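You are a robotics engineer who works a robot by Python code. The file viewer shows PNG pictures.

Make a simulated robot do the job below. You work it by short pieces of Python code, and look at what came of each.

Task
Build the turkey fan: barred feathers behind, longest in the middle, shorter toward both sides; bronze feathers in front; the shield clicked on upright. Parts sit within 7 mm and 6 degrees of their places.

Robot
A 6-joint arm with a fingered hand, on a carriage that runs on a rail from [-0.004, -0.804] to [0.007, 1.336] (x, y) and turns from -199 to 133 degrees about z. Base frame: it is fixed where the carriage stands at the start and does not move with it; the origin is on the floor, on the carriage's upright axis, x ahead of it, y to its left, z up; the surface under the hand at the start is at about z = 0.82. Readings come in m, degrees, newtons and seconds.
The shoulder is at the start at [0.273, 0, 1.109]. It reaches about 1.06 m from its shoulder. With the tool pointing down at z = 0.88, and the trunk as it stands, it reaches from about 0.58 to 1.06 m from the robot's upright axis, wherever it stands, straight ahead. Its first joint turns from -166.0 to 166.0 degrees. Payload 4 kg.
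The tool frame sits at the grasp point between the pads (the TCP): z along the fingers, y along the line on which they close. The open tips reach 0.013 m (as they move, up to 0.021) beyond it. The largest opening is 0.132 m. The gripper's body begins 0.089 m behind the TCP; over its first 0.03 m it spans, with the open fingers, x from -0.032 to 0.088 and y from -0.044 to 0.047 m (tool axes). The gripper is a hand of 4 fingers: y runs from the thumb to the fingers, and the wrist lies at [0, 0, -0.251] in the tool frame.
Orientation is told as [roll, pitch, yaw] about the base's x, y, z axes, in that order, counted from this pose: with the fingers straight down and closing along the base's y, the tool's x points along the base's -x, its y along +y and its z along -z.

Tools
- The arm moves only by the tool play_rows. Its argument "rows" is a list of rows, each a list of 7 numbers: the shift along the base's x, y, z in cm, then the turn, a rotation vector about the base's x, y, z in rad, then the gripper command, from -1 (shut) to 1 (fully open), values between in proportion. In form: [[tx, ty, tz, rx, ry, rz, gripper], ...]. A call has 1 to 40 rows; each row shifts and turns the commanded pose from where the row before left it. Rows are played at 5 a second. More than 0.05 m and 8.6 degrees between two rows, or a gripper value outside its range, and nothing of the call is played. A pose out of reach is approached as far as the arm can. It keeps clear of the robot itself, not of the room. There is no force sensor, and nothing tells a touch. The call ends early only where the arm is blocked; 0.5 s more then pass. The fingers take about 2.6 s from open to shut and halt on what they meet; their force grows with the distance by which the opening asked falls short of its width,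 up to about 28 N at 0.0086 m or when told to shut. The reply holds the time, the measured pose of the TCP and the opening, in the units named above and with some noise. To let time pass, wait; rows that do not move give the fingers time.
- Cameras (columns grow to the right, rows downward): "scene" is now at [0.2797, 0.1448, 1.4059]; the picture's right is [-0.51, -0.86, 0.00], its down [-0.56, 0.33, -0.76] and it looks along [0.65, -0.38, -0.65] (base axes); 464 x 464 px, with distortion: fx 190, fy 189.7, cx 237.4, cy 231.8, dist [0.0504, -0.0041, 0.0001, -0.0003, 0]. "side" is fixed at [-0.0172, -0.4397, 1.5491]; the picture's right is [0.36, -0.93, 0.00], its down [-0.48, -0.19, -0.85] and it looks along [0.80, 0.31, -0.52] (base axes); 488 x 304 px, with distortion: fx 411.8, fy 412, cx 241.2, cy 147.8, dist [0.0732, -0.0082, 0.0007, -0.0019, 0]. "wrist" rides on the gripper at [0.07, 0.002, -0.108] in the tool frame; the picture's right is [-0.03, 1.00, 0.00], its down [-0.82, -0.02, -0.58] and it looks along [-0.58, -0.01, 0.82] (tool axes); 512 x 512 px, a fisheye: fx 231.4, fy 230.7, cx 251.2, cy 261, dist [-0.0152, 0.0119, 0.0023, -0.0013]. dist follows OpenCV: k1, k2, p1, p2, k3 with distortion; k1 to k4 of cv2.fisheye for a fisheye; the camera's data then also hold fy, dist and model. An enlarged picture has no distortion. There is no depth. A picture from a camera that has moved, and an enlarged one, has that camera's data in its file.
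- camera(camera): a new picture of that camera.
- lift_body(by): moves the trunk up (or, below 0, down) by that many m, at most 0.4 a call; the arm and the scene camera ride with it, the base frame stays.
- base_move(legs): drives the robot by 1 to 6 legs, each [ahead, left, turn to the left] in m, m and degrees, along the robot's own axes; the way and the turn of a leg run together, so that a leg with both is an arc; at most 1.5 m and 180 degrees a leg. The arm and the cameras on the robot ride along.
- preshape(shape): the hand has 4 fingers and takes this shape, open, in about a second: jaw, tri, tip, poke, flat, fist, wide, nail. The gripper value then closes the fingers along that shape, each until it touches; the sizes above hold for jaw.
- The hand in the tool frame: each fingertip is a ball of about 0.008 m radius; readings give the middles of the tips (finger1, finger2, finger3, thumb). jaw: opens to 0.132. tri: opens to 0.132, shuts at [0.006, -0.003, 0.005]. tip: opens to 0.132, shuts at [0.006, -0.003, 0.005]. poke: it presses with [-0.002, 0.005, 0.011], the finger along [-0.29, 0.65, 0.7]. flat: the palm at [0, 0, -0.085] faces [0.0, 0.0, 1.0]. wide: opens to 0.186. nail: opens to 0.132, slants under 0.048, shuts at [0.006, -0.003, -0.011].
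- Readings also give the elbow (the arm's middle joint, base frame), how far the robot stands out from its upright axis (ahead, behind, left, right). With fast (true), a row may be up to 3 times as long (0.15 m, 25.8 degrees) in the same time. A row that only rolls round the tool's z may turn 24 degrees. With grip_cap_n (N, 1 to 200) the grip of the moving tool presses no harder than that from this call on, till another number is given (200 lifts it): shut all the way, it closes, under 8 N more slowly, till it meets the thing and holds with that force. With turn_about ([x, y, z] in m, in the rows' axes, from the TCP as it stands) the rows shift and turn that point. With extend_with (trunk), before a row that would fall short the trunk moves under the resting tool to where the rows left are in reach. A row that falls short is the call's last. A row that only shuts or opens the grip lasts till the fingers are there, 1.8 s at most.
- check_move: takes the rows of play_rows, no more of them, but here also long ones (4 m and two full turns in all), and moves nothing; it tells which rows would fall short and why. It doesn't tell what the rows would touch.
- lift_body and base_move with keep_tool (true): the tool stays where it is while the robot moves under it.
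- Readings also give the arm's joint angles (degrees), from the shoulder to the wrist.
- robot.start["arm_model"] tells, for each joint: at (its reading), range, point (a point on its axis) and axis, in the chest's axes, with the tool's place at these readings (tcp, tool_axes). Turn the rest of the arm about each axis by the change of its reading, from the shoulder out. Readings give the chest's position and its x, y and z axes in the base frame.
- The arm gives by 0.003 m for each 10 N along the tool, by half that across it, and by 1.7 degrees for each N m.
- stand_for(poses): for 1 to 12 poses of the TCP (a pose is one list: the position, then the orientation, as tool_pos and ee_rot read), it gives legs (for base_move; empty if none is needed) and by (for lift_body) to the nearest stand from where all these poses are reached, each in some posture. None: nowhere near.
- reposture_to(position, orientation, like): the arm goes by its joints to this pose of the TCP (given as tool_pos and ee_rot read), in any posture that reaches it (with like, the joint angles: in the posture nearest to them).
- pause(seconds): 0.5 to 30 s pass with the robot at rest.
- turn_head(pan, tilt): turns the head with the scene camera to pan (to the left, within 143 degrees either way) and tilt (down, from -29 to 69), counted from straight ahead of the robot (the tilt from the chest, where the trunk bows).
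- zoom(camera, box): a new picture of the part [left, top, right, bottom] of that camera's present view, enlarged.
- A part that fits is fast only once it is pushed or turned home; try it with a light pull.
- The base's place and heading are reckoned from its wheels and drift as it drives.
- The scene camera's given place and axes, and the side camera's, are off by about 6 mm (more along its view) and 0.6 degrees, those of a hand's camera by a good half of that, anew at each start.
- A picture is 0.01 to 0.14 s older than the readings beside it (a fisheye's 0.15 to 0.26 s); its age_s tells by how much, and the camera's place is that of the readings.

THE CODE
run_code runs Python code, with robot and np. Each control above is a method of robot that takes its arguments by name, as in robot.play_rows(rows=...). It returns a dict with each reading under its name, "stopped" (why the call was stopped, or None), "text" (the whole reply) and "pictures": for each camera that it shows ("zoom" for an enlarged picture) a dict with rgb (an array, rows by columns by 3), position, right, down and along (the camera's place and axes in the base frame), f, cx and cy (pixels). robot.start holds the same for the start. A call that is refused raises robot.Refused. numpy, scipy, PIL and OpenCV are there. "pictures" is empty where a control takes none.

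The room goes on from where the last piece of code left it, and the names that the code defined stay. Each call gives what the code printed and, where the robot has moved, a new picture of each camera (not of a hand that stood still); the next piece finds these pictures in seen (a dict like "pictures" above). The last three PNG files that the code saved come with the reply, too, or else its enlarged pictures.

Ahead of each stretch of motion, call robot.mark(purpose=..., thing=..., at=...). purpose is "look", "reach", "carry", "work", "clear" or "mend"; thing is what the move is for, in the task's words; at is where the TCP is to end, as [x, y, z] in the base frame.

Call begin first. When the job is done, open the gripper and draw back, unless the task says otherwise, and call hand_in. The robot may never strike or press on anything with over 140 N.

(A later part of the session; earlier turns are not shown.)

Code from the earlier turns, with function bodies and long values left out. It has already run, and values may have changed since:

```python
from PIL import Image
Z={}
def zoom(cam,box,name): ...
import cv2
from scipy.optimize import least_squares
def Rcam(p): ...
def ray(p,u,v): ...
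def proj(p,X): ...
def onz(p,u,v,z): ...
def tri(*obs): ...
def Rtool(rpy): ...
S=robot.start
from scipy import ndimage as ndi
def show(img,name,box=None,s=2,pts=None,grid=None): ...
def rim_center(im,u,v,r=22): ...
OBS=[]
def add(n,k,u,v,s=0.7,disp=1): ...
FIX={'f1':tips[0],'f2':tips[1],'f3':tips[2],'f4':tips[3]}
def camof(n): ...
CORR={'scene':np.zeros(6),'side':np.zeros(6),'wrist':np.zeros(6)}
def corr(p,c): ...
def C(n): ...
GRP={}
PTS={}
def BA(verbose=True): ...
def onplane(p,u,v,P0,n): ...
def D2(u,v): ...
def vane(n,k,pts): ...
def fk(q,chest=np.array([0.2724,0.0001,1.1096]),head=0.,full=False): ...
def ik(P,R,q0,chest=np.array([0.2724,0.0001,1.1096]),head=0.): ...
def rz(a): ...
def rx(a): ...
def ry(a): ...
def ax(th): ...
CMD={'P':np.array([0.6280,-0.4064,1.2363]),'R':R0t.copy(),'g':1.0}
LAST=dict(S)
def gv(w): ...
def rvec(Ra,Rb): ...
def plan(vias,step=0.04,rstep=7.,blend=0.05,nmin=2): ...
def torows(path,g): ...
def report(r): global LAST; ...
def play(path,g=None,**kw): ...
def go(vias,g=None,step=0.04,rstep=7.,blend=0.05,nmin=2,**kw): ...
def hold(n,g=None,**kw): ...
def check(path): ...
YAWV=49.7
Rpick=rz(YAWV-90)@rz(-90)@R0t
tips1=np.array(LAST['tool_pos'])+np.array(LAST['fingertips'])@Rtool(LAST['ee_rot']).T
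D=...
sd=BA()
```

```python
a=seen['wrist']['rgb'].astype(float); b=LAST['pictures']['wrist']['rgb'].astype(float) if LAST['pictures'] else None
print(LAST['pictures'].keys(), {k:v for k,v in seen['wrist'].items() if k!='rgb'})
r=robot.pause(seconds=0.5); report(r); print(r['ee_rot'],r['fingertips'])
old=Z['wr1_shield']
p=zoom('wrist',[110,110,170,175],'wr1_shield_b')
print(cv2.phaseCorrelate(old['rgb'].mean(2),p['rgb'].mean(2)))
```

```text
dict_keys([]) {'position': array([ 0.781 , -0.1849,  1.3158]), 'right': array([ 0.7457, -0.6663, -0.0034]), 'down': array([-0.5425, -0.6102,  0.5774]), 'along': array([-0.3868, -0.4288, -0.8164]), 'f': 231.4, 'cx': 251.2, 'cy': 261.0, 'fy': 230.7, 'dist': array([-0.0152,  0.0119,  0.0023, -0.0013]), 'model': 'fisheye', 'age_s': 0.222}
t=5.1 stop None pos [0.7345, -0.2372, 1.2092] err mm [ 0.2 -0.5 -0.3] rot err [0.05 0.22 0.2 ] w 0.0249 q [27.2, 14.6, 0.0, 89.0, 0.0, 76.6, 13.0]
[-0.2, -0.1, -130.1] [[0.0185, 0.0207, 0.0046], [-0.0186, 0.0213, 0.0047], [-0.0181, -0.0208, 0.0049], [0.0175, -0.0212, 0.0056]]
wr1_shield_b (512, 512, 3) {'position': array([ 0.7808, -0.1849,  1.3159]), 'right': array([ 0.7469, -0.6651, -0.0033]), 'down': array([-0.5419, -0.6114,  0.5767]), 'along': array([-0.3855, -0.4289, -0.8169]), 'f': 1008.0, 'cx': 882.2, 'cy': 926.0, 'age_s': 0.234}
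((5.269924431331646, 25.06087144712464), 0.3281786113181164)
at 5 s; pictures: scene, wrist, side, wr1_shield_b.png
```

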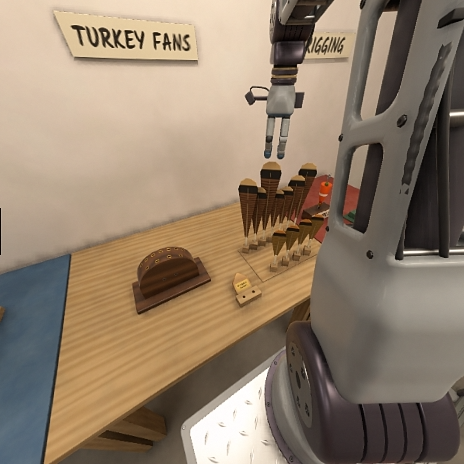

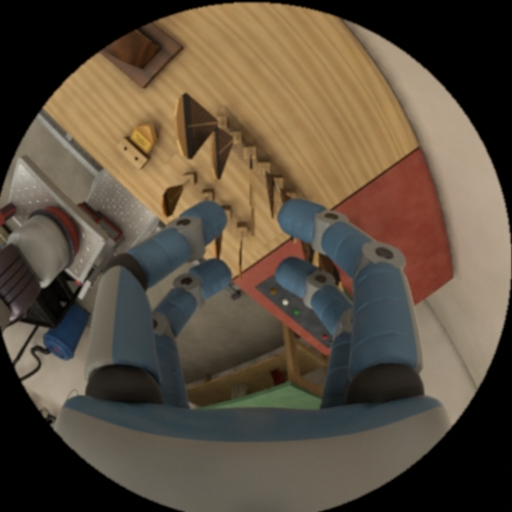

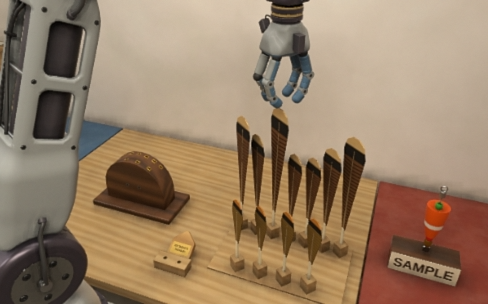

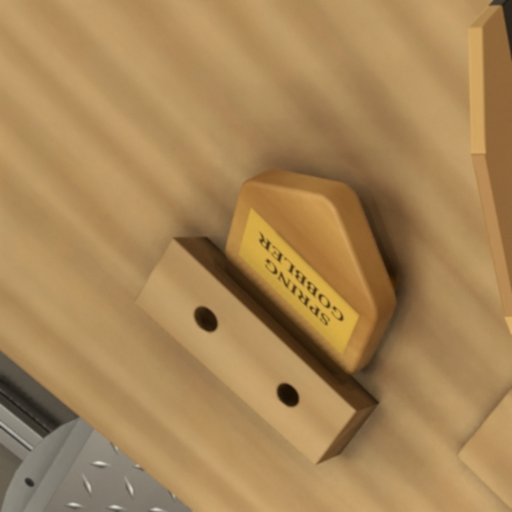

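```python
OBS=[o for o in OBS if not o[0].startswith('wr1_')]
zoom('wrist',[110,110,170,175],'wr1_shield')
zoom('wrist',[100,15,195,95],'wr1_base')
zoom('wrist',[150,85,335,300],'wr1_mid')
for n in ['wr1_shield','wr1_base','wr1_mid']: show(n,n,s=2)
```

```text
wr1_shield (512, 512, 3) {'position': array([ 0.7808, -0.1849,  1.3159]), 'right': array([ 0.7469, -0.6651, -0.0033]), 'down': array([-0.5419, -0.6114,  0.5767]), 'along': array([-0.3855, -0.4289, -0.8169]), 'f': 1008.0, 'cx': 882.2, 'cy': 926.0, 'age_s': 0.234}
wr1_base (512, 512, 3) {'position': array([ 0.7808, -0.1849,  1.3159]), 'right': array([ 0.7469, -0.6651, -0.0033]), 'down': array([-0.5419, -0.6114,  0.5767]), 'along': array([-0.3855, -0.4289, -0.8169]), 'f': 278.5, 'cx': 597.0, 'cy': 597.0, 'age_s': 0.234}
wr1_mid (512, 512, 3) {'position': array([ 0.7808, -0.1849,  1.3159]), 'right': array([ 0.7469, -0.6651, -0.0033]), 'down': array([-0.5419, -0.6114,  0.5767]), 'along': array([-0.3855, -0.4289, -0.8169]), 'f': 413.1, 'cx': 280.3, 'cy': 436.0, 'age_s': 0.234}
at 5 s; pictures: wr1_shield.png, wr1_base.png, wr1_mid.png
```

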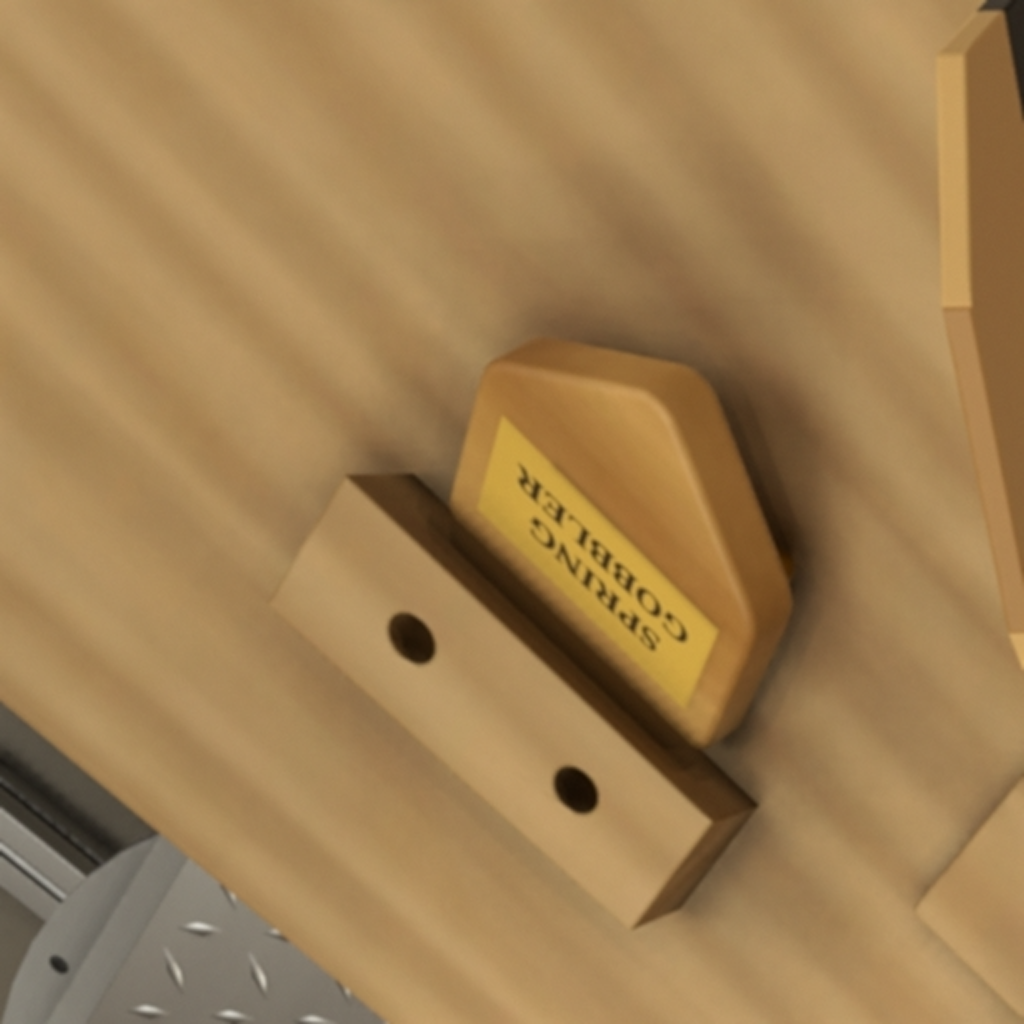

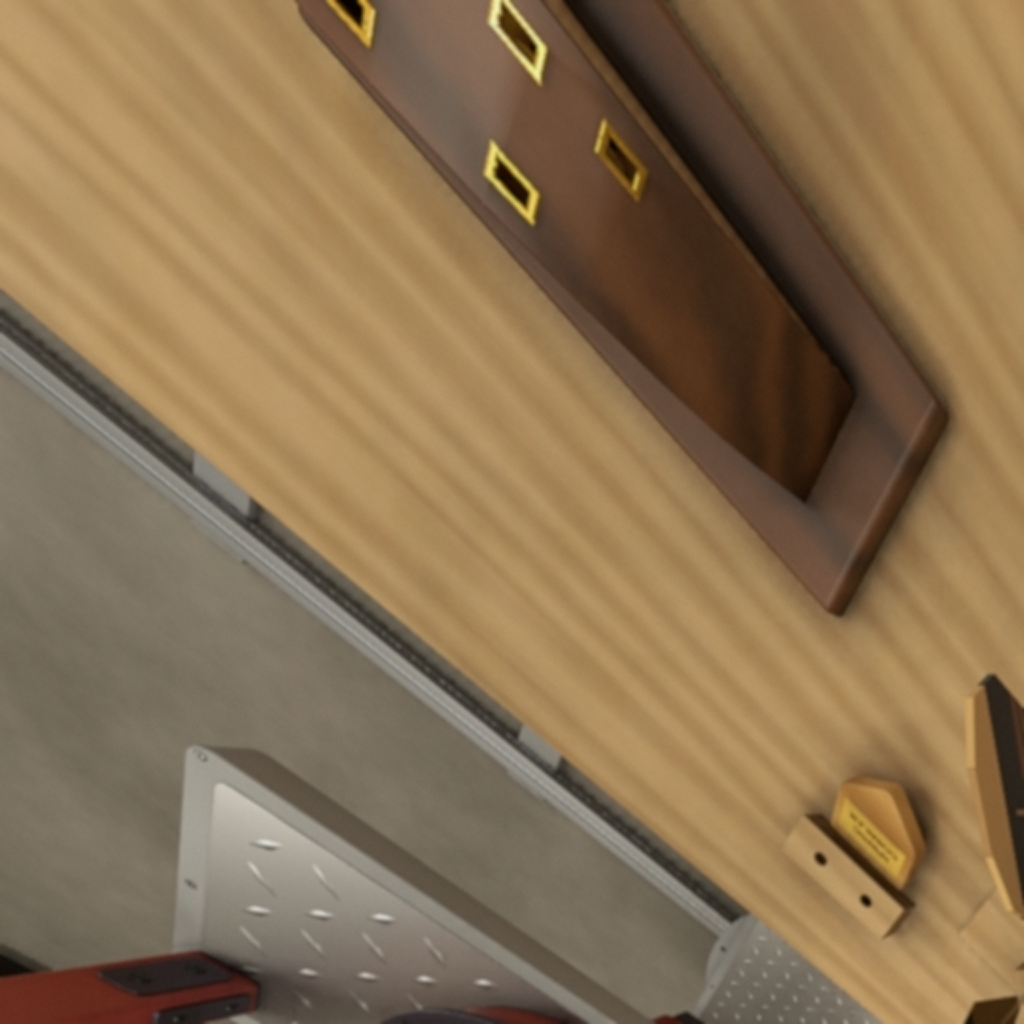

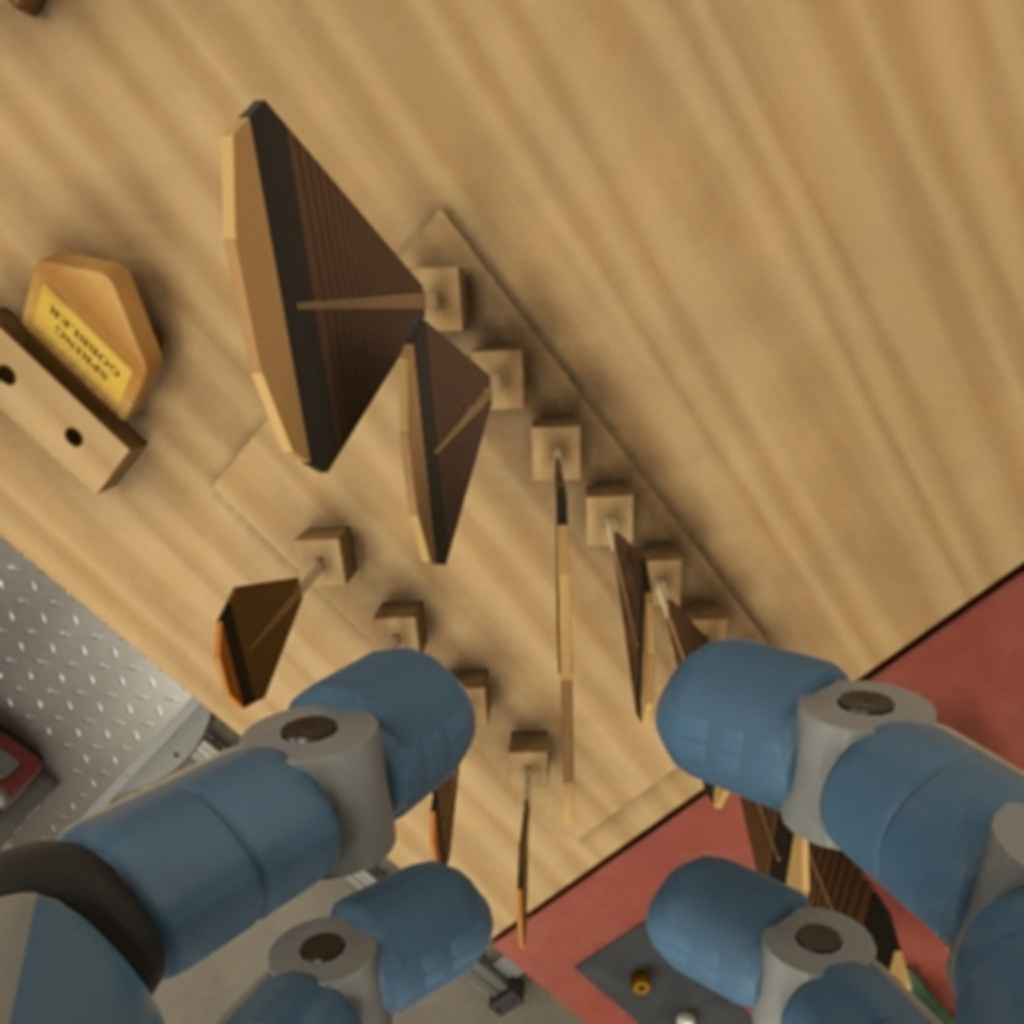

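```python
zoom('side',[240,55,322,125],'sd_hand1')
zoom('scene',[238,100,316,178],'sc_hand1')
zoom('wrist',[170,190,330,305],'wr1_tips')
for n in ['sd_hand1','sc_hand1','wr1_tips']: show(n,n,s=2)
```

```text
sd_hand1 (308, 488, 3) {'position': array([-0.0172, -0.4397,  1.5491]), 'right': array([ 0.3606, -0.9327,  0.    ]), 'down': array([-0.4837, -0.187 , -0.855 ]), 'along': array([ 0.7975,  0.3083, -0.5186]), 'f': 1820.0, 'cx': 68.4, 'cy': 408.6, 'age_s': 0.08}
sc_hand1 (464, 464, 3) {'position': array([0.2797, 0.1448, 1.4059]), 'right': array([-0.5071, -0.8619,  0.    ]), 'down': array([-0.5611,  0.3301, -0.7591]), 'along': array([ 0.6543, -0.3849, -0.651 ]), 'f': 1143.9, 'cx': -3.8, 'cy': 781.1, 'age_s': 0.042}
wr1_tips (512, 512, 3) {'position': array([ 0.7808, -0.1849,  1.3159]), 'right': array([ 0.7469, -0.6651, -0.0033]), 'down': array([-0.5419, -0.6114,  0.5767]), 'along': array([-0.3855, -0.4289, -0.8169]), 'f': 684.7, 'cx': 259.9, 'cy': 300.8, 'age_s': 0.234}
at 5 s; pictures: sd_hand1.png, sc_hand1.png, wr1_tips.png
```

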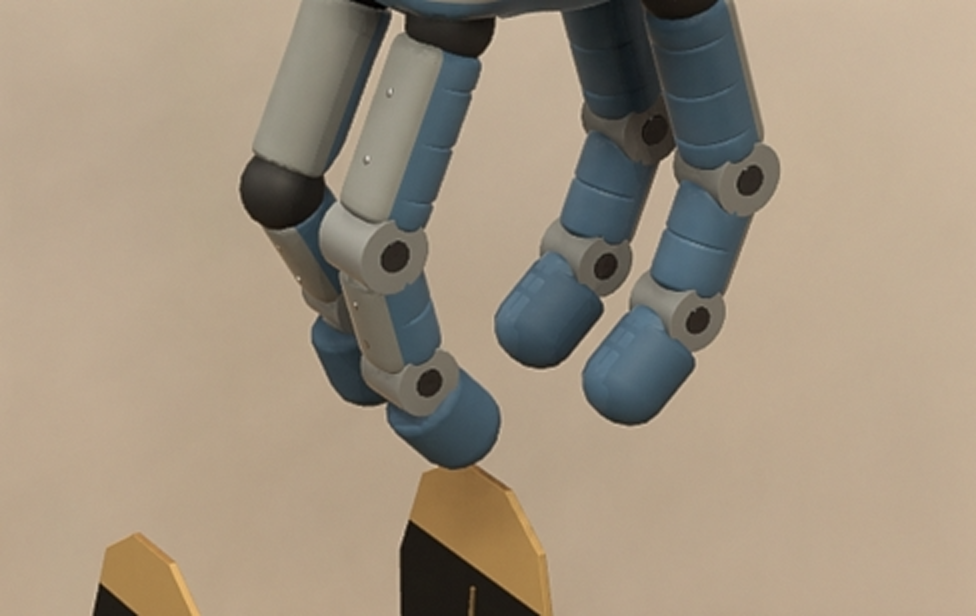

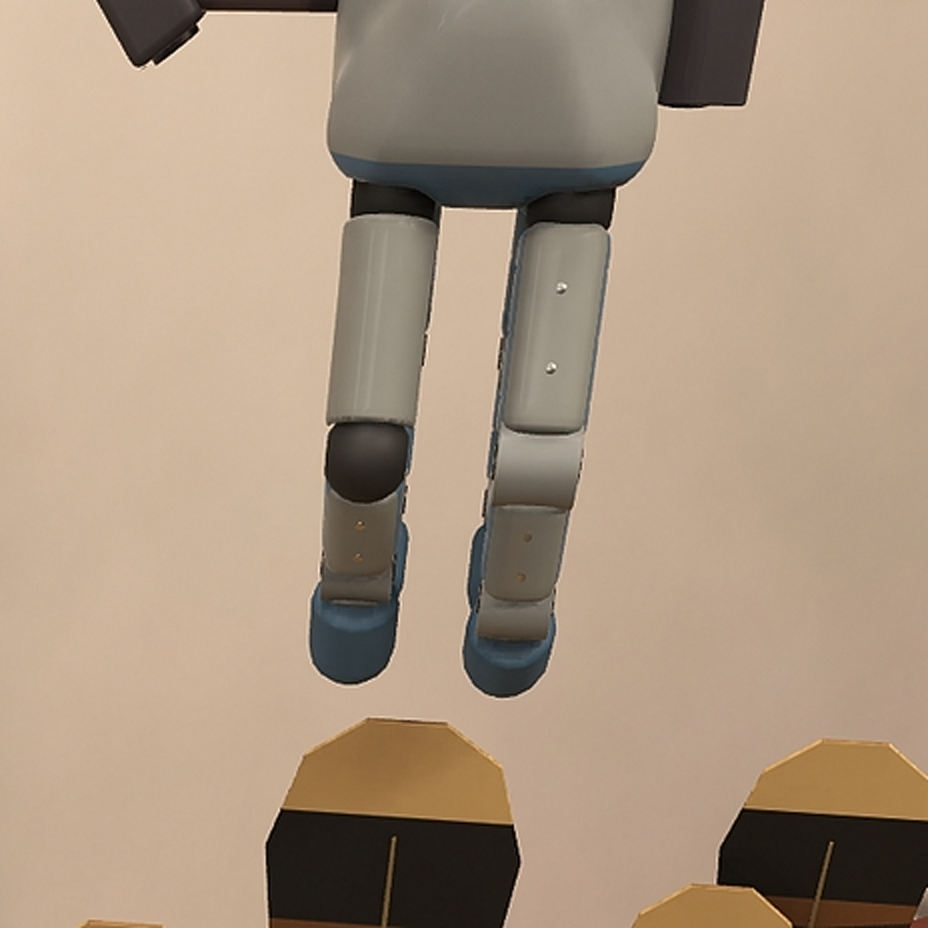

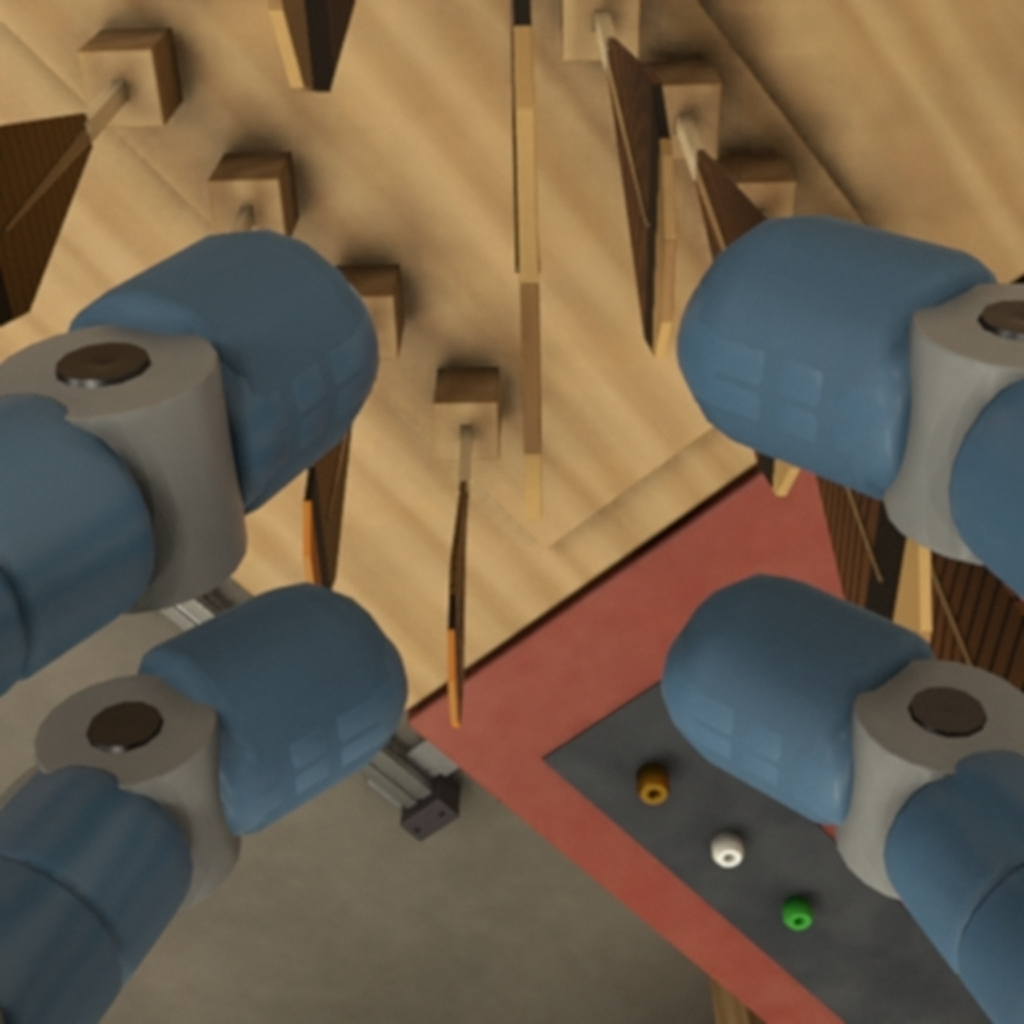

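```python
D={'wr1_shield':dict(holeL=(412,638),holeR=(576.5,790),lab1=(503,416),lab2=(719,631),lab3=(687,708),lab4=(477,509),kBL=(347,475),kBR=(712,821),kFR=(633,928),kFL=(270,601),trayFL=(917,909)),
'wr1_base':dict(bFR=(806,501),F3=(511.5,183),B6=(621.5,160),B5=(517.5,36))}
for n,g in D.items():
    for k,(u,v) in g.items(): add(n,k,u,v,1.0,2)
add('wr1_mid','R0',297,306,1.5,2);add('wr1_mid','R1',436,454,1.5,2);add('wr1_mid','Q0',252,649,1.2,2)
add('wr1_tips','trayFR',552,547,1.5,2);add('wr_feath','trayFR',62,211,.7,2)
tips1=np.array(LAST['tool_pos'])+np.array(LAST['fingertips'])@Rtool(LAST['ee_rot']).T
for i in range(4): FIX['g%d'%i]=tips1[i]
FIX['g03']=(tips1[0]+tips1[3])/2;FIX['g12']=(tips1[1]+tips1[2])/2
add('sd_hand1','g0',541,322,3,2);add('sd_hand1','g1',630,378,3,2);add('sd_hand1','g2',455,422,3,2)
add('sc_hand1','g3',351,643,2,2);add('sc_hand1','g2',503,655,2,2)
add('wr1_tips','g03',528,331,5,2);add('wr1_tips','g12',535,680,5,2)
for n in Z:
    if n.startswith('wr1_'): GRP[n]='w1'
sd=BA()
for k in sorted(PTS): print(k,PTS[k],sd[k]*1000 if k in sd else '')
```

```text
rms 0.5647416897047991
scene [-2.2041  1.1686  7.2166] [-0.4732 -0.7313  0.0368] sd [1.9814 1.6286 2.333 ]
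side [ 2.6557 -1.0277 -6.0974] [ 0.1953 -0.2149  0.2756] sd [2.1465 1.4329 2.9522]
wrist [-1.0987  0.5038  2.3985] [0.2688 0.0268 0.0183] sd [0.5984 0.5403 1.0969]
w0 [ 0.0063 -0.2522  0.1197] [ 0.0181 -0.0155  0.0109]
w1 [-0.0302  0.2669 -0.1062] [-0.0135  0.016  -0.0106]
  out ('sd_hand1', 'g0') [-10.3523   3.1856]
  out ('sd_hand1', 'g1') [-8.8582  2.9712]
B2 [0.7515 0.1736 0.9705] [1.5234 2.0333 1.1242]
B3 [0.7513 0.1504 0.9736] [1.4195 1.9252 1.0621]
B4 [0.7511 0.1272 0.9706] [1.3547 1.8306 1.0592]
B5 [0.7509 0.1056 0.9616] [1.2855 1.7542 1.0708]
B6 [0.7511 0.0872 0.9472] [1.2421 1.6938 1.1115]
F1 [0.7196 0.1677 0.9718] [1.4317 1.971  1.0637]
F2 [0.7192 0.1334 0.972 ] [1.3353 1.8253 1.0441]
F3 [0.7192 0.1018 0.9591] [1.2447 1.7141 1.0628]
Q0 [ 0.605  -0.1884  0.9875] [0.8294 0.8384 1.0699]
Q1 [ 0.602  -0.2407  0.9881] [0.733  0.6968 1.0369]
Q2 [ 0.6041 -0.2974  0.9879] [0.6948 0.6378 1.0647]
Q3 [ 0.6043 -0.3521  0.9873] [0.7763 0.635  1.151 ]
R0 [ 0.7367 -0.1508  1.1129] [0.7323 0.7792 0.6765]
R1 [ 0.7307 -0.188   1.0779] [0.7347 0.7011 0.767 ]
R2 [ 0.7361 -0.2349  1.1476] [0.7988 0.5868 0.661 ]
R3 [ 0.7346 -0.2752  1.0428] [0.7691 0.492  0.9149]
R4 [ 0.7343 -0.317   1.0425] [0.671  0.4282 0.9213]
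R5 [ 0.7302 -0.3551  1.0771] [0.7192 0.423  0.8688]
R6 [ 0.7293 -0.3971  1.1121] [0.7765 0.4697 0.8237]
bFL [0.7078 0.2404 0.8431] [1.6959 2.4612 1.6044]
bFR [0.7078 0.0618 0.8419] [1.2424 1.6845 1.577 ]
holeL [ 0.5551 -0.0295  0.8472] [1.0711 1.3249 1.3768]
holeR [ 0.555  -0.0654  0.8471] [1.0028 1.2083 1.374 ]
kBL [ 0.5709 -0.0078  0.847 ] [1.0908 1.3906 1.3918]
kBR [ 0.5709 -0.0872  0.8467] [0.9348 1.1311 1.3968]
kFL [ 0.5397 -0.0076  0.8467] [1.151  1.4067 1.3806]
kFR [ 0.5392 -0.0874  0.8469] [1.0028 1.1585 1.3756]
kFRb [ 0.539  -0.0872  0.8233] [1.0126 1.1903 1.4779]
lab1 [ 0.6047 -0.0251  0.853 ] [1.0017 1.3131 1.3806]
lab2 [ 0.6043 -0.0709  0.853 ] [0.904  1.1564 1.3759]
lab3 [ 0.5824 -0.0709  0.8404] [0.9476 1.1792 1.4301]
lab4 [ 0.5822 -0.0248  0.8402] [1.0374 1.3328 1.4201]
ringL [0.7072 0.1689 0.899 ] [1.5372 2.0593 1.4106]
ringR [0.7071 0.1329 0.8989] [1.4394 1.9056 1.3828]
tL0 [ 0.7539 -0.1304  1.1211] [0.9591 0.8608 0.7351]
tL2 [ 0.7556 -0.2125  1.1527] [0.8534 0.6488 0.6646]
tL5 [ 0.7456 -0.3371  1.0884] [0.8165 0.461  0.8412]
tL6 [ 0.7469 -0.3768  1.1201] [0.849  0.4919 0.7963]
tR0 [ 0.7186 -0.172   1.121 ] [0.845  0.7218 0.7113]
tR2 [ 0.717  -0.2584  1.1522] [0.7533 0.5336 0.6454]
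tR5 [ 0.7147 -0.3741  1.0882] [0.7826 0.4648 0.8538]
tR6 [ 0.7118 -0.4179  1.12  ] [0.8293 0.5458 0.8127]
trayFL [ 0.5802 -0.1231  0.827 ] [0.8675 1.0343 1.4867]
trayFR [ 0.5789 -0.4264  0.8266] [0.8479 0.859  2.9394]
at 5 s; pictures: none, as the robot has not moved
```

```python
tv=np.array([np.cos(np.radians(YAWV)),np.sin(np.radians(YAWV)),0]);nv=np.array([-tv[1],tv[0],0])
Pg=np.array([0.7343,-0.2367,1.1496])+tv*0.0025-nv*0.0007
go([(Pg,Rpick)],gv(0.018),step=0.02)
r=hold(1,-1); print(r['fingertips'])
r=hold(2,-1); print(r['fingertips'])
zoom('side',[240,70,322,160],'sd_t');zoom('scene',[235,120,315,200],'sc_t');zoom('wrist',[170,150,330,305],'wr_t')
```

```text
t=6.3 stop None pos [0.7396, -0.2346, 1.1496] err mm [3.1 0.6 0. ] rot err [-0.01  0.14  0.2 ] w 0.0172 q [26.7, 16.4, 0.0, 95.5, 0.0, 68.3, 13.5]
t=7.8 stop None pos [0.7384, -0.2344, 1.1495] err mm [ 1.9  0.8 -0.1] rot err [0.05 0.22 0.2 ] w 0.0002 q [26.7, 16.4, 0.0, 95.7, 0.1, 68.1, 13.4]
[[0.0181, 0.0068, 0.0043], [-0.0178, 0.0065, 0.0048], [-0.0178, -0.0061, 0.0036], [0.0176, -0.0055, 0.004]]
t=8.3 stop None pos [0.7384, -0.2344, 1.1495] err mm [ 1.9  0.8 -0.1] rot err [-0.01  0.14  0.2 ] w 0.0002 q [26.7, 16.3, 0.0, 95.7, 0.0, 68.1, 13.4]
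[[0.0181, 0.0068, 0.0043], [-0.0178, 0.0065, 0.0048], [-0.0178, -0.0061, 0.0036], [0.0176, -0.0055, 0.004]]
sd_t (308, 488, 3) {'position': array([-0.0172, -0.4397,  1.5491]), 'right': array([ 0.3606, -0.9327,  0.    ]), 'down': array([-0.4837, -0.187 , -0.855 ]), 'along': array([ 0.7975,  0.3083, -0.5186]), 'f': 1413.5, 'cx': 107.6, 'cy': 266.3, 'age_s': 0.077}
sc_t (464, 464, 3) {'position': array([0.2797, 0.1448, 1.4059]), 'right': array([-0.5071, -0.8619,  0.    ]), 'down': array([-0.5611,  0.3301, -0.7591]), 'along': array([ 0.6543, -0.3849, -0.651 ]), 'f': 1111.5, 'cx': 14.0, 'cy': 646.4, 'age_s': 0.039}
wr_t (512, 512, 3) {'position': array([ 0.7843, -0.1817,  1.2558]), 'right': array([ 0.7482, -0.6635, -0.002 ]), 'down': array([-0.5408, -0.6116,  0.5775]), 'along': array([-0.3843, -0.431 , -0.8165]), 'f': 648.5, 'cx': 260.0, 'cy': 368.7, 'age_s': 0.231}
at 8 s; pictures: scene, wrist, side, sd_t.png, sc_t.png, wr_t.png
```

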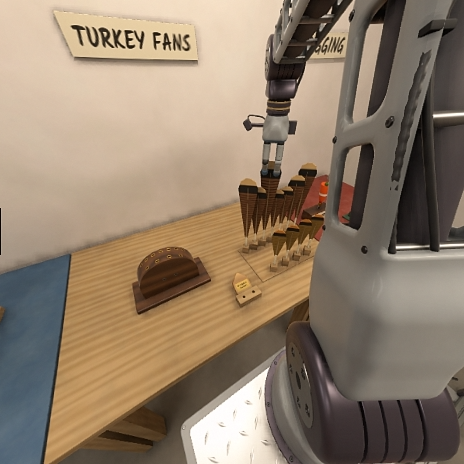

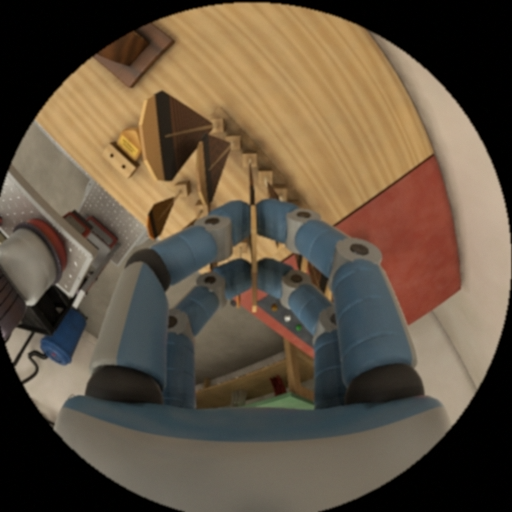

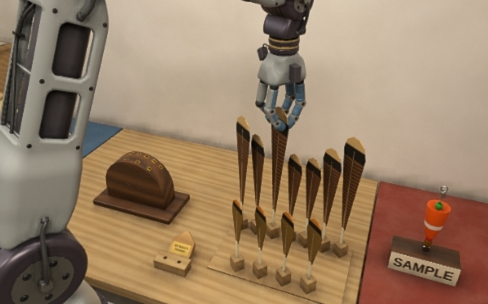

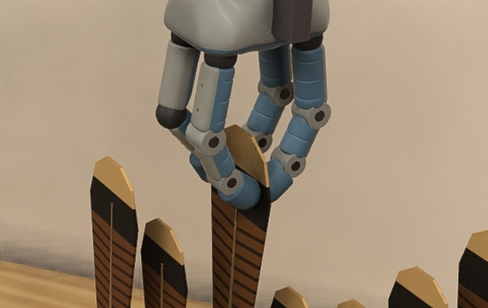

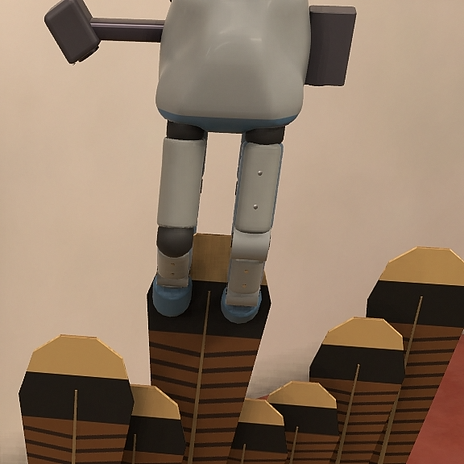

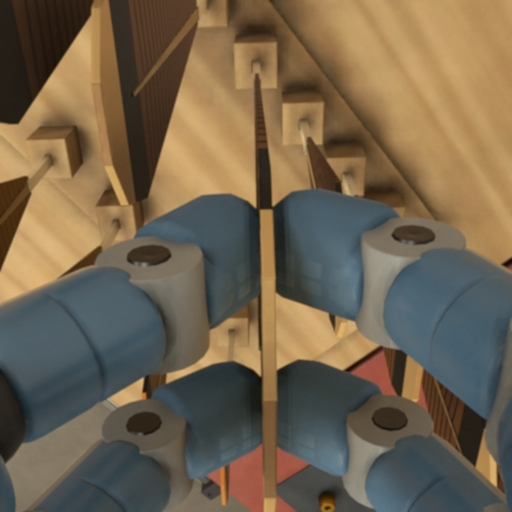

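```python
robot.mark(purpose='carry',thing='longest barred feather',at=[0.7513,0.1504,1.265])
P=CMD['P'].copy()
path=plan([(P+[0,0,0.035],Rpick)],step=0.012)[:-1]
path+= [(P+[0,0,z],Rpick) for z in (0.045,0.065,0.09,0.12,0.145,0.16,0.165,0.165,0.165)]
r=play(path); print(r['fingertips'])
zoom('side',[235,20,325,200],'sd_t');zoom('scene',[230,75,320,240],'sc_t');zoom('wrist',[200,130,310,250],'wr_t')
```

```text
t=10.8 stop None pos [0.7359, -0.2355, 1.3142] err mm [-0.6 -0.3 -0.4] rot err [-0.01  0.14  0.2 ] w 0.0003 q [26.8, 14.8, 0.0, 72.6, 0.0, 92.7, 13.4]
[[0.0181, 0.0068, 0.0043], [-0.0178, 0.0065, 0.0048], [-0.0178, -0.0061, 0.0036], [0.0176, -0.0055, 0.004]]
sd_t (308, 488, 3) {'position': array([-0.0172, -0.4397,  1.5491]), 'right': array([ 0.3606, -0.9327,  0.    ]), 'down': array([-0.4837, -0.187 , -0.855 ]), 'along': array([ 0.7975,  0.3083, -0.5186]), 'f': 709.0, 'cx': 177.2, 'cy': 218.4, 'age_s': 0.055}
sc_t (464, 464, 3) {'position': array([0.2797, 0.1448, 1.4059]), 'right': array([-0.5071, -0.8619,  0.    ]), 'down': array([-0.5611,  0.3301, -0.7591]), 'along': array([ 0.6543, -0.3849, -0.651 ]), 'f': 548.7, 'cx': 124.3, 'cy': 440.1, 'age_s': 0.049}
wr_t (512, 512, 3) {'position': array([ 0.7827, -0.1822,  1.4226]), 'right': array([ 0.7484, -0.6632, -0.0023]), 'down': array([-0.5404, -0.6119,  0.5776]), 'along': array([-0.3844, -0.4311, -0.8164]), 'f': 839.3, 'cx': 239.0, 'cy': 552.1, 'age_s': 0.209}
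at 11 s; pictures: scene, wrist, side, sd_t.png, sc_t.png, wr_t.png
```

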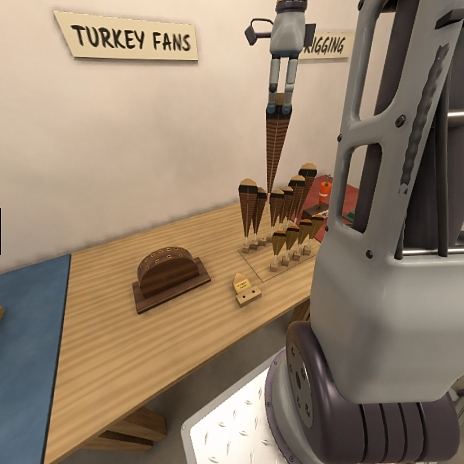

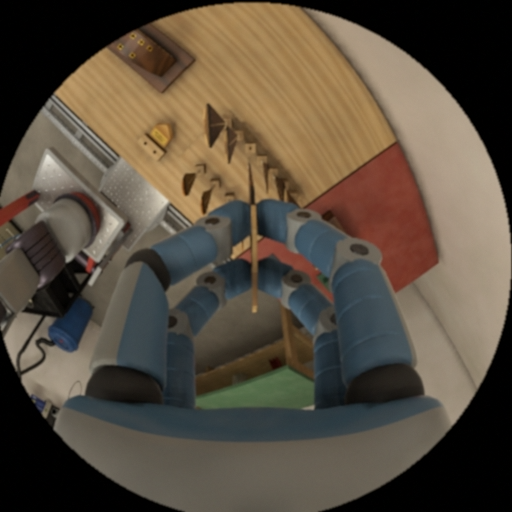

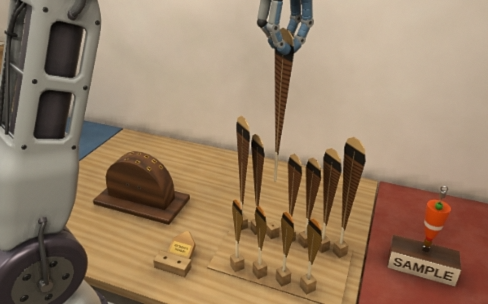

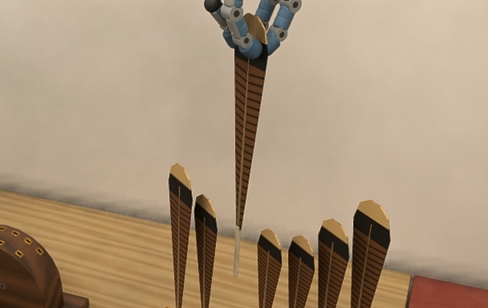

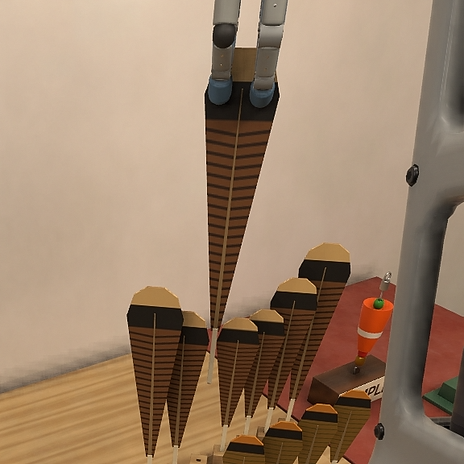

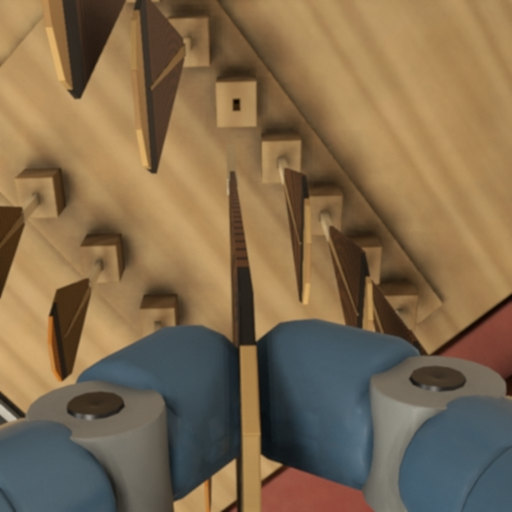

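```python
def zoom_at(cam,X,name,size=None,quiet=True):
    p=corr(seen[cam] if cam in seen else S['pictures'][cam],CORR[cam]) if cam!='wrist' else corr(robot.camera(camera='wrist')['pictures']['wrist'],CORR[cam])
    if cam=='scene': p=corr(robot.camera(camera='scene')['pictures']['scene'],CORR[cam])
    u,v=proj(p,X)[0];H,W=p['rgb'].shape[:2]
    w=size or W/6.;h=w*H/W
    u=np.clip(u,w/2,W-w/2);v=np.clip(v,h/2,H-h/2)
    r=robot.zoom(camera=cam,box=[float(u-w/2),float(v-h/2),float(u+w/2),float(v+h/2)])
    Z[name]=r['pictures']['zoom'];return Z[name]
X=np.array([0.735,-0.235,1.03])
zoom_at('side',X,'sd_t');zoom_at('scene',X,'sc_t')
show('sd_t','sd_t',s=3,box=[150,20,340,300],grid=20);show('sc_t','sc_t',s=3,box=[130,80,330,380],grid=20)
```

```text
at 11 s; pictures: sd_t.png, sc_t.png
```

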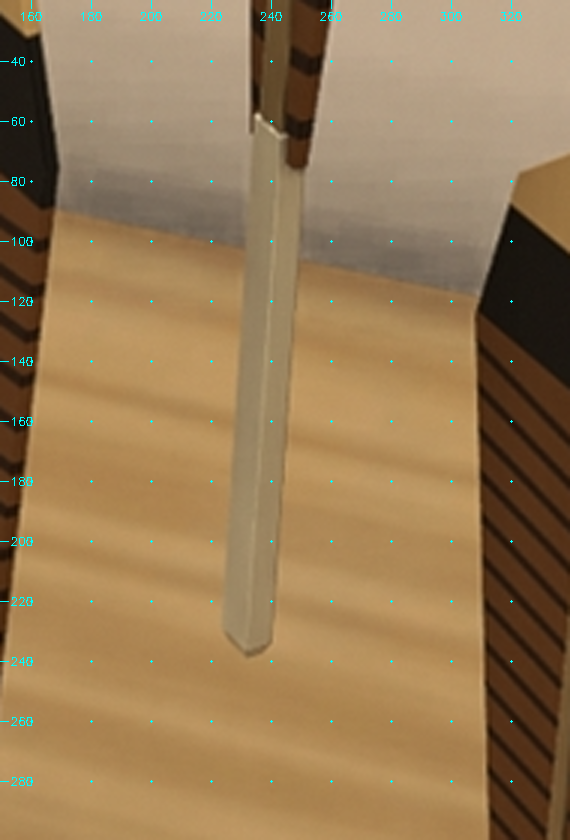

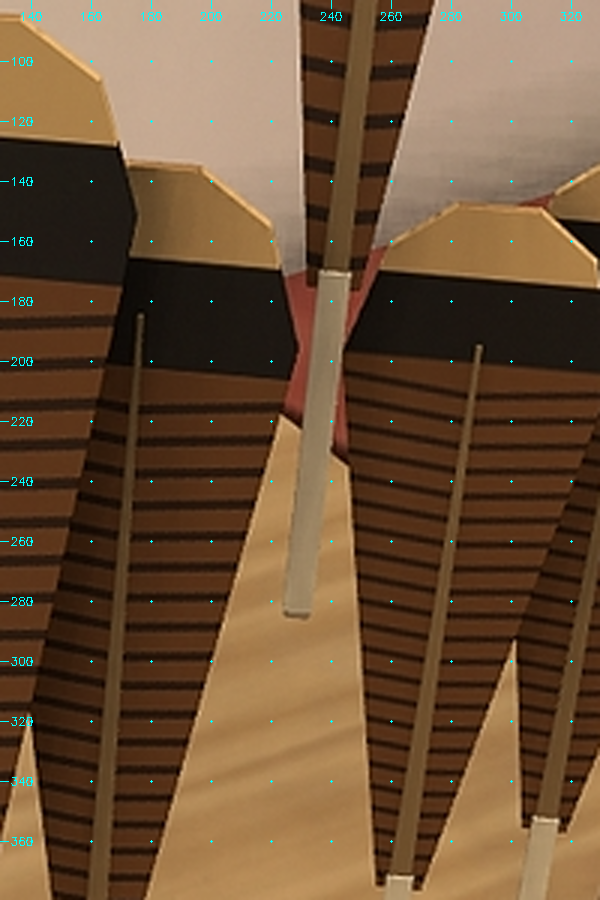

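```python
tip0,e=tri((C('sd_t'),228.5,235),(C('sc_t'),228.3,285));top0,e2=tri((C('sd_t'),239.5,61.5),(C('sc_t'),241,170))
print(tip0,e,top0,e2,np.linalg.norm(tip0-top0))
QW,QT=0.006,0.004
def qframe(a,n):
    a=a/np.linalg.norm(a);n=n-a*(n@a);n/=np.linalg.norm(n);return a,n,np.cross(n,a)
def qedges(p,tip,a,n,w,t,s0,s1,bottom=True):
    """silhouette samples: 3D points with their outward image normals"""
    a,n,b=qframe(a,n);cs=[b*i*w/2+n*j*t/2 for i in(-1,1) for j in(-1,1)]
    m=tip+a*(s0+s1)/2;d=np.diff(proj(p,[m,m+a*.005]),axis=0)[0];d/=np.linalg.norm(d);nr=np.array([d[1],-d[0]])
    pr=proj(p,[m+c for c in cs])@nr;out=[]
    for k,sg in((np.argmax(pr),1),(np.argmin(pr),-1)):
        for s in np.linspace(s0,s1,14): out.append((k,k,0,s,nr*sg))
    if bottom:
        uv=proj(p,[tip+c for c in cs]);cen=uv.mean(0)
        for i,j in((0,1),(1,3),(3,2),(2,0)):
            e=uv[j]-uv[i];L=np.linalg.norm(e);nn=np.array([e[1],-e[0]])/L
            if nn@((uv[i]+uv[j])/2-cen)<0: nn=-nn
            if nn@d<-0.55 and L>4:
                for f in(.3,.5,.7): out.append((i,j,f,0.0002,nn))
    return out
def qpts(E,tip,a,n,w,t):
    a,n,b=qframe(a,n);cs=[b*i*w/2+n*j*t/2 for i in(-1,1) for j in(-1,1)]
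    return np.array([tip+cs[i]*(1-f)+cs[j]*f+a*s for i,j,f,s,_ in E])
def qscore(im):
    im=im.astype(np.float32);return cv2.GaussianBlur(im[...,2]-0.25*im[...,0],(0,0),0.6)
def quillfit(names,tip,a,n,s0=0.003,s1=0.05,fitw=False,search=9,tiltsig=1.0,bottom=True,draw='quill',tipsig=0.01):
    tip=np.array(tip,float);tip_0=tip.copy();a0=np.array(a,float);a0,n0,b0=qframe(a0,np.array(n,float));a=a0;w,t=QW,QT
    cams=[C(nm) for nm in names];sc=[qscore(Z[nm]['rgb']) for nm in names];x=np.zeros(7)
    def unpack(x): return tip_0+x[:3],a0+n0*x[3]+b0*x[4],QW+x[5],QT+x[6]
    # coarse shift per picture
    shifts=[]
    for p,im in zip(cams,sc):
        E=qedges(p,tip,a,n0,w,t,s0,s1,bottom);uv=proj(p,qpts(E,tip,a,n0,w,t));N=np.array([e[4] for e in E]);wt=np.array([2. if e[3]<0.001 else 1 for e in E]);best=(-1e9,)
        for du in np.arange(-search,search+.1,1):
            for dv in np.arange(-search,search+.1,1):
                q=uv+[du,dv];v=ndi.map_coordinates(im,(q-N*1.5).T[::-1],order=1,mode='nearest')-ndi.map_coordinates(im,(q+N*1.5).T[::-1],order=1,mode='nearest')
                v=(np.clip(v,-25,25)*wt).sum()-0.02*(du*du+dv*dv)
                if v>best[0]: best=(v,du,dv)
        shifts.append(np.array(best[1:]))
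    for it in range(4):
        tip,a,w,t=unpack(x);M=[]
        for p,im,sh in zip(cams,sc,shifts):
            E=qedges(p,tip,a,n0,w,t,s0,s1,bottom);uv=proj(p,qpts(E,tip,a,n0,w,t))+(sh if it==0 else 0);ss=np.arange(-3,3.01,.25);keep=[];tg=[]
            for e,q in zip(E,uv):
                if not(3<q[0]<im.shape[1]-3 and 3<q[1]<im.shape[0]-3): continue
                L=q+ss[:,None]*e[4];pr=ndi.map_coordinates(im,L.T[::-1],order=3,mode='nearest');g=-np.gradient(pr,.25);k=np.argmax(g)
                if g[k]>5 and 0<k<len(ss)-1: keep.append(e);tg.append(L[k])
            M.append((p,keep,np.array(tg)))
        def res(x):
            tip,a,w,t=unpack(x);r=[]
            for p,E,tg in M:
                if len(E): r.append(((proj(p,qpts(E,tip,a,n0,w,t))-tg)*np.array([e[4] for e in E])).sum(1)/0.5)
            return np.concatenate(r+[x[:3]/tipsig,x[3:5]/np.radians(tiltsig),x[5:]/(0.001 if fitw else 0.00002)])
        s=least_squares(res,x,loss='soft_l1',x_scale=[1e-3]*3+[1e-2]*2+[1e-4]*2);x=s.x
    tip,a,w,t=unpack(x);a/=np.linalg.norm(a)
    print('quill tip',tip,'axis',a,'w,t',round(w,4),round(t,4),'n',[len(m[1]) for m in M],'rms px %.2f'%(0.5*np.sqrt((s.fun[:-7]**2).mean())))
    if draw:
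        ims=[]
        for nm,p in zip(names,cams):
            E=qedges(p,tip,a,n0,w,t,s0,s1,bottom);uv=proj(p,qpts(E,tip,a,n0,w,t));c=proj(p,tip+a*0.008)[0];H,W=Z[nm]['rgb'].shape[:2]
            u=int(np.clip(c[0],70,W-70));v=int(np.clip(c[1],90,H-90))
            im=show(nm,None,box=[u-70,v-90,u+70,v+90],s=3)
            for q in uv: cv2.circle(im,(int(round((q[0]-u+70+.5)*3-.5)),int(round((q[1]-v+90+.5)*3-.5))),1,(0,255,0),-1)
            ims.append(im)
        Image.fromarray(np.hstack(ims)).save(draw+'.png')
    return tip,a
tip,a=quillfit(['sd_t','sc_t'],tip0-nv*0.002,top0-tip0,nv,s1=0.035,fitw=True)
print('in tool (cmd)',CMD['R'].T@(tip-CMD['P']),'(read)',Rtool(LAST['ee_rot']).T@(tip-LAST['tool_pos']))
zoom_at('scene',PTS['B3']-[.012,0,0],'sc_sock',size=60);zoom_at('side',PTS['B4']-[.012,0,0],'sd_sock',size=60)
show('sc_sock','sc_sock',s=3,box=[60,130,400,340]);show('sd_sock','sd_sock',s=3,box=[60,70,400,260])
```

```text
[ 0.7298 -0.2318  0.9952] [0.1649 0.1649] [ 0.7311 -0.2328  1.0732] [0.2053 0.2053] 0.07799369185161262
quill tip [ 0.7303 -0.2326  0.9964] axis [ 0.0129 -0.0176  0.9998] w,t 0.0057 0.0035 n [22, 28] rms px 0.41
in tool (cmd) [-0.0019 -0.0064  0.3182] (read) [-0.0008 -0.0056  0.3178]
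at 11 s; pictures: quill.png, sc_sock.png, sd_sock.png
```

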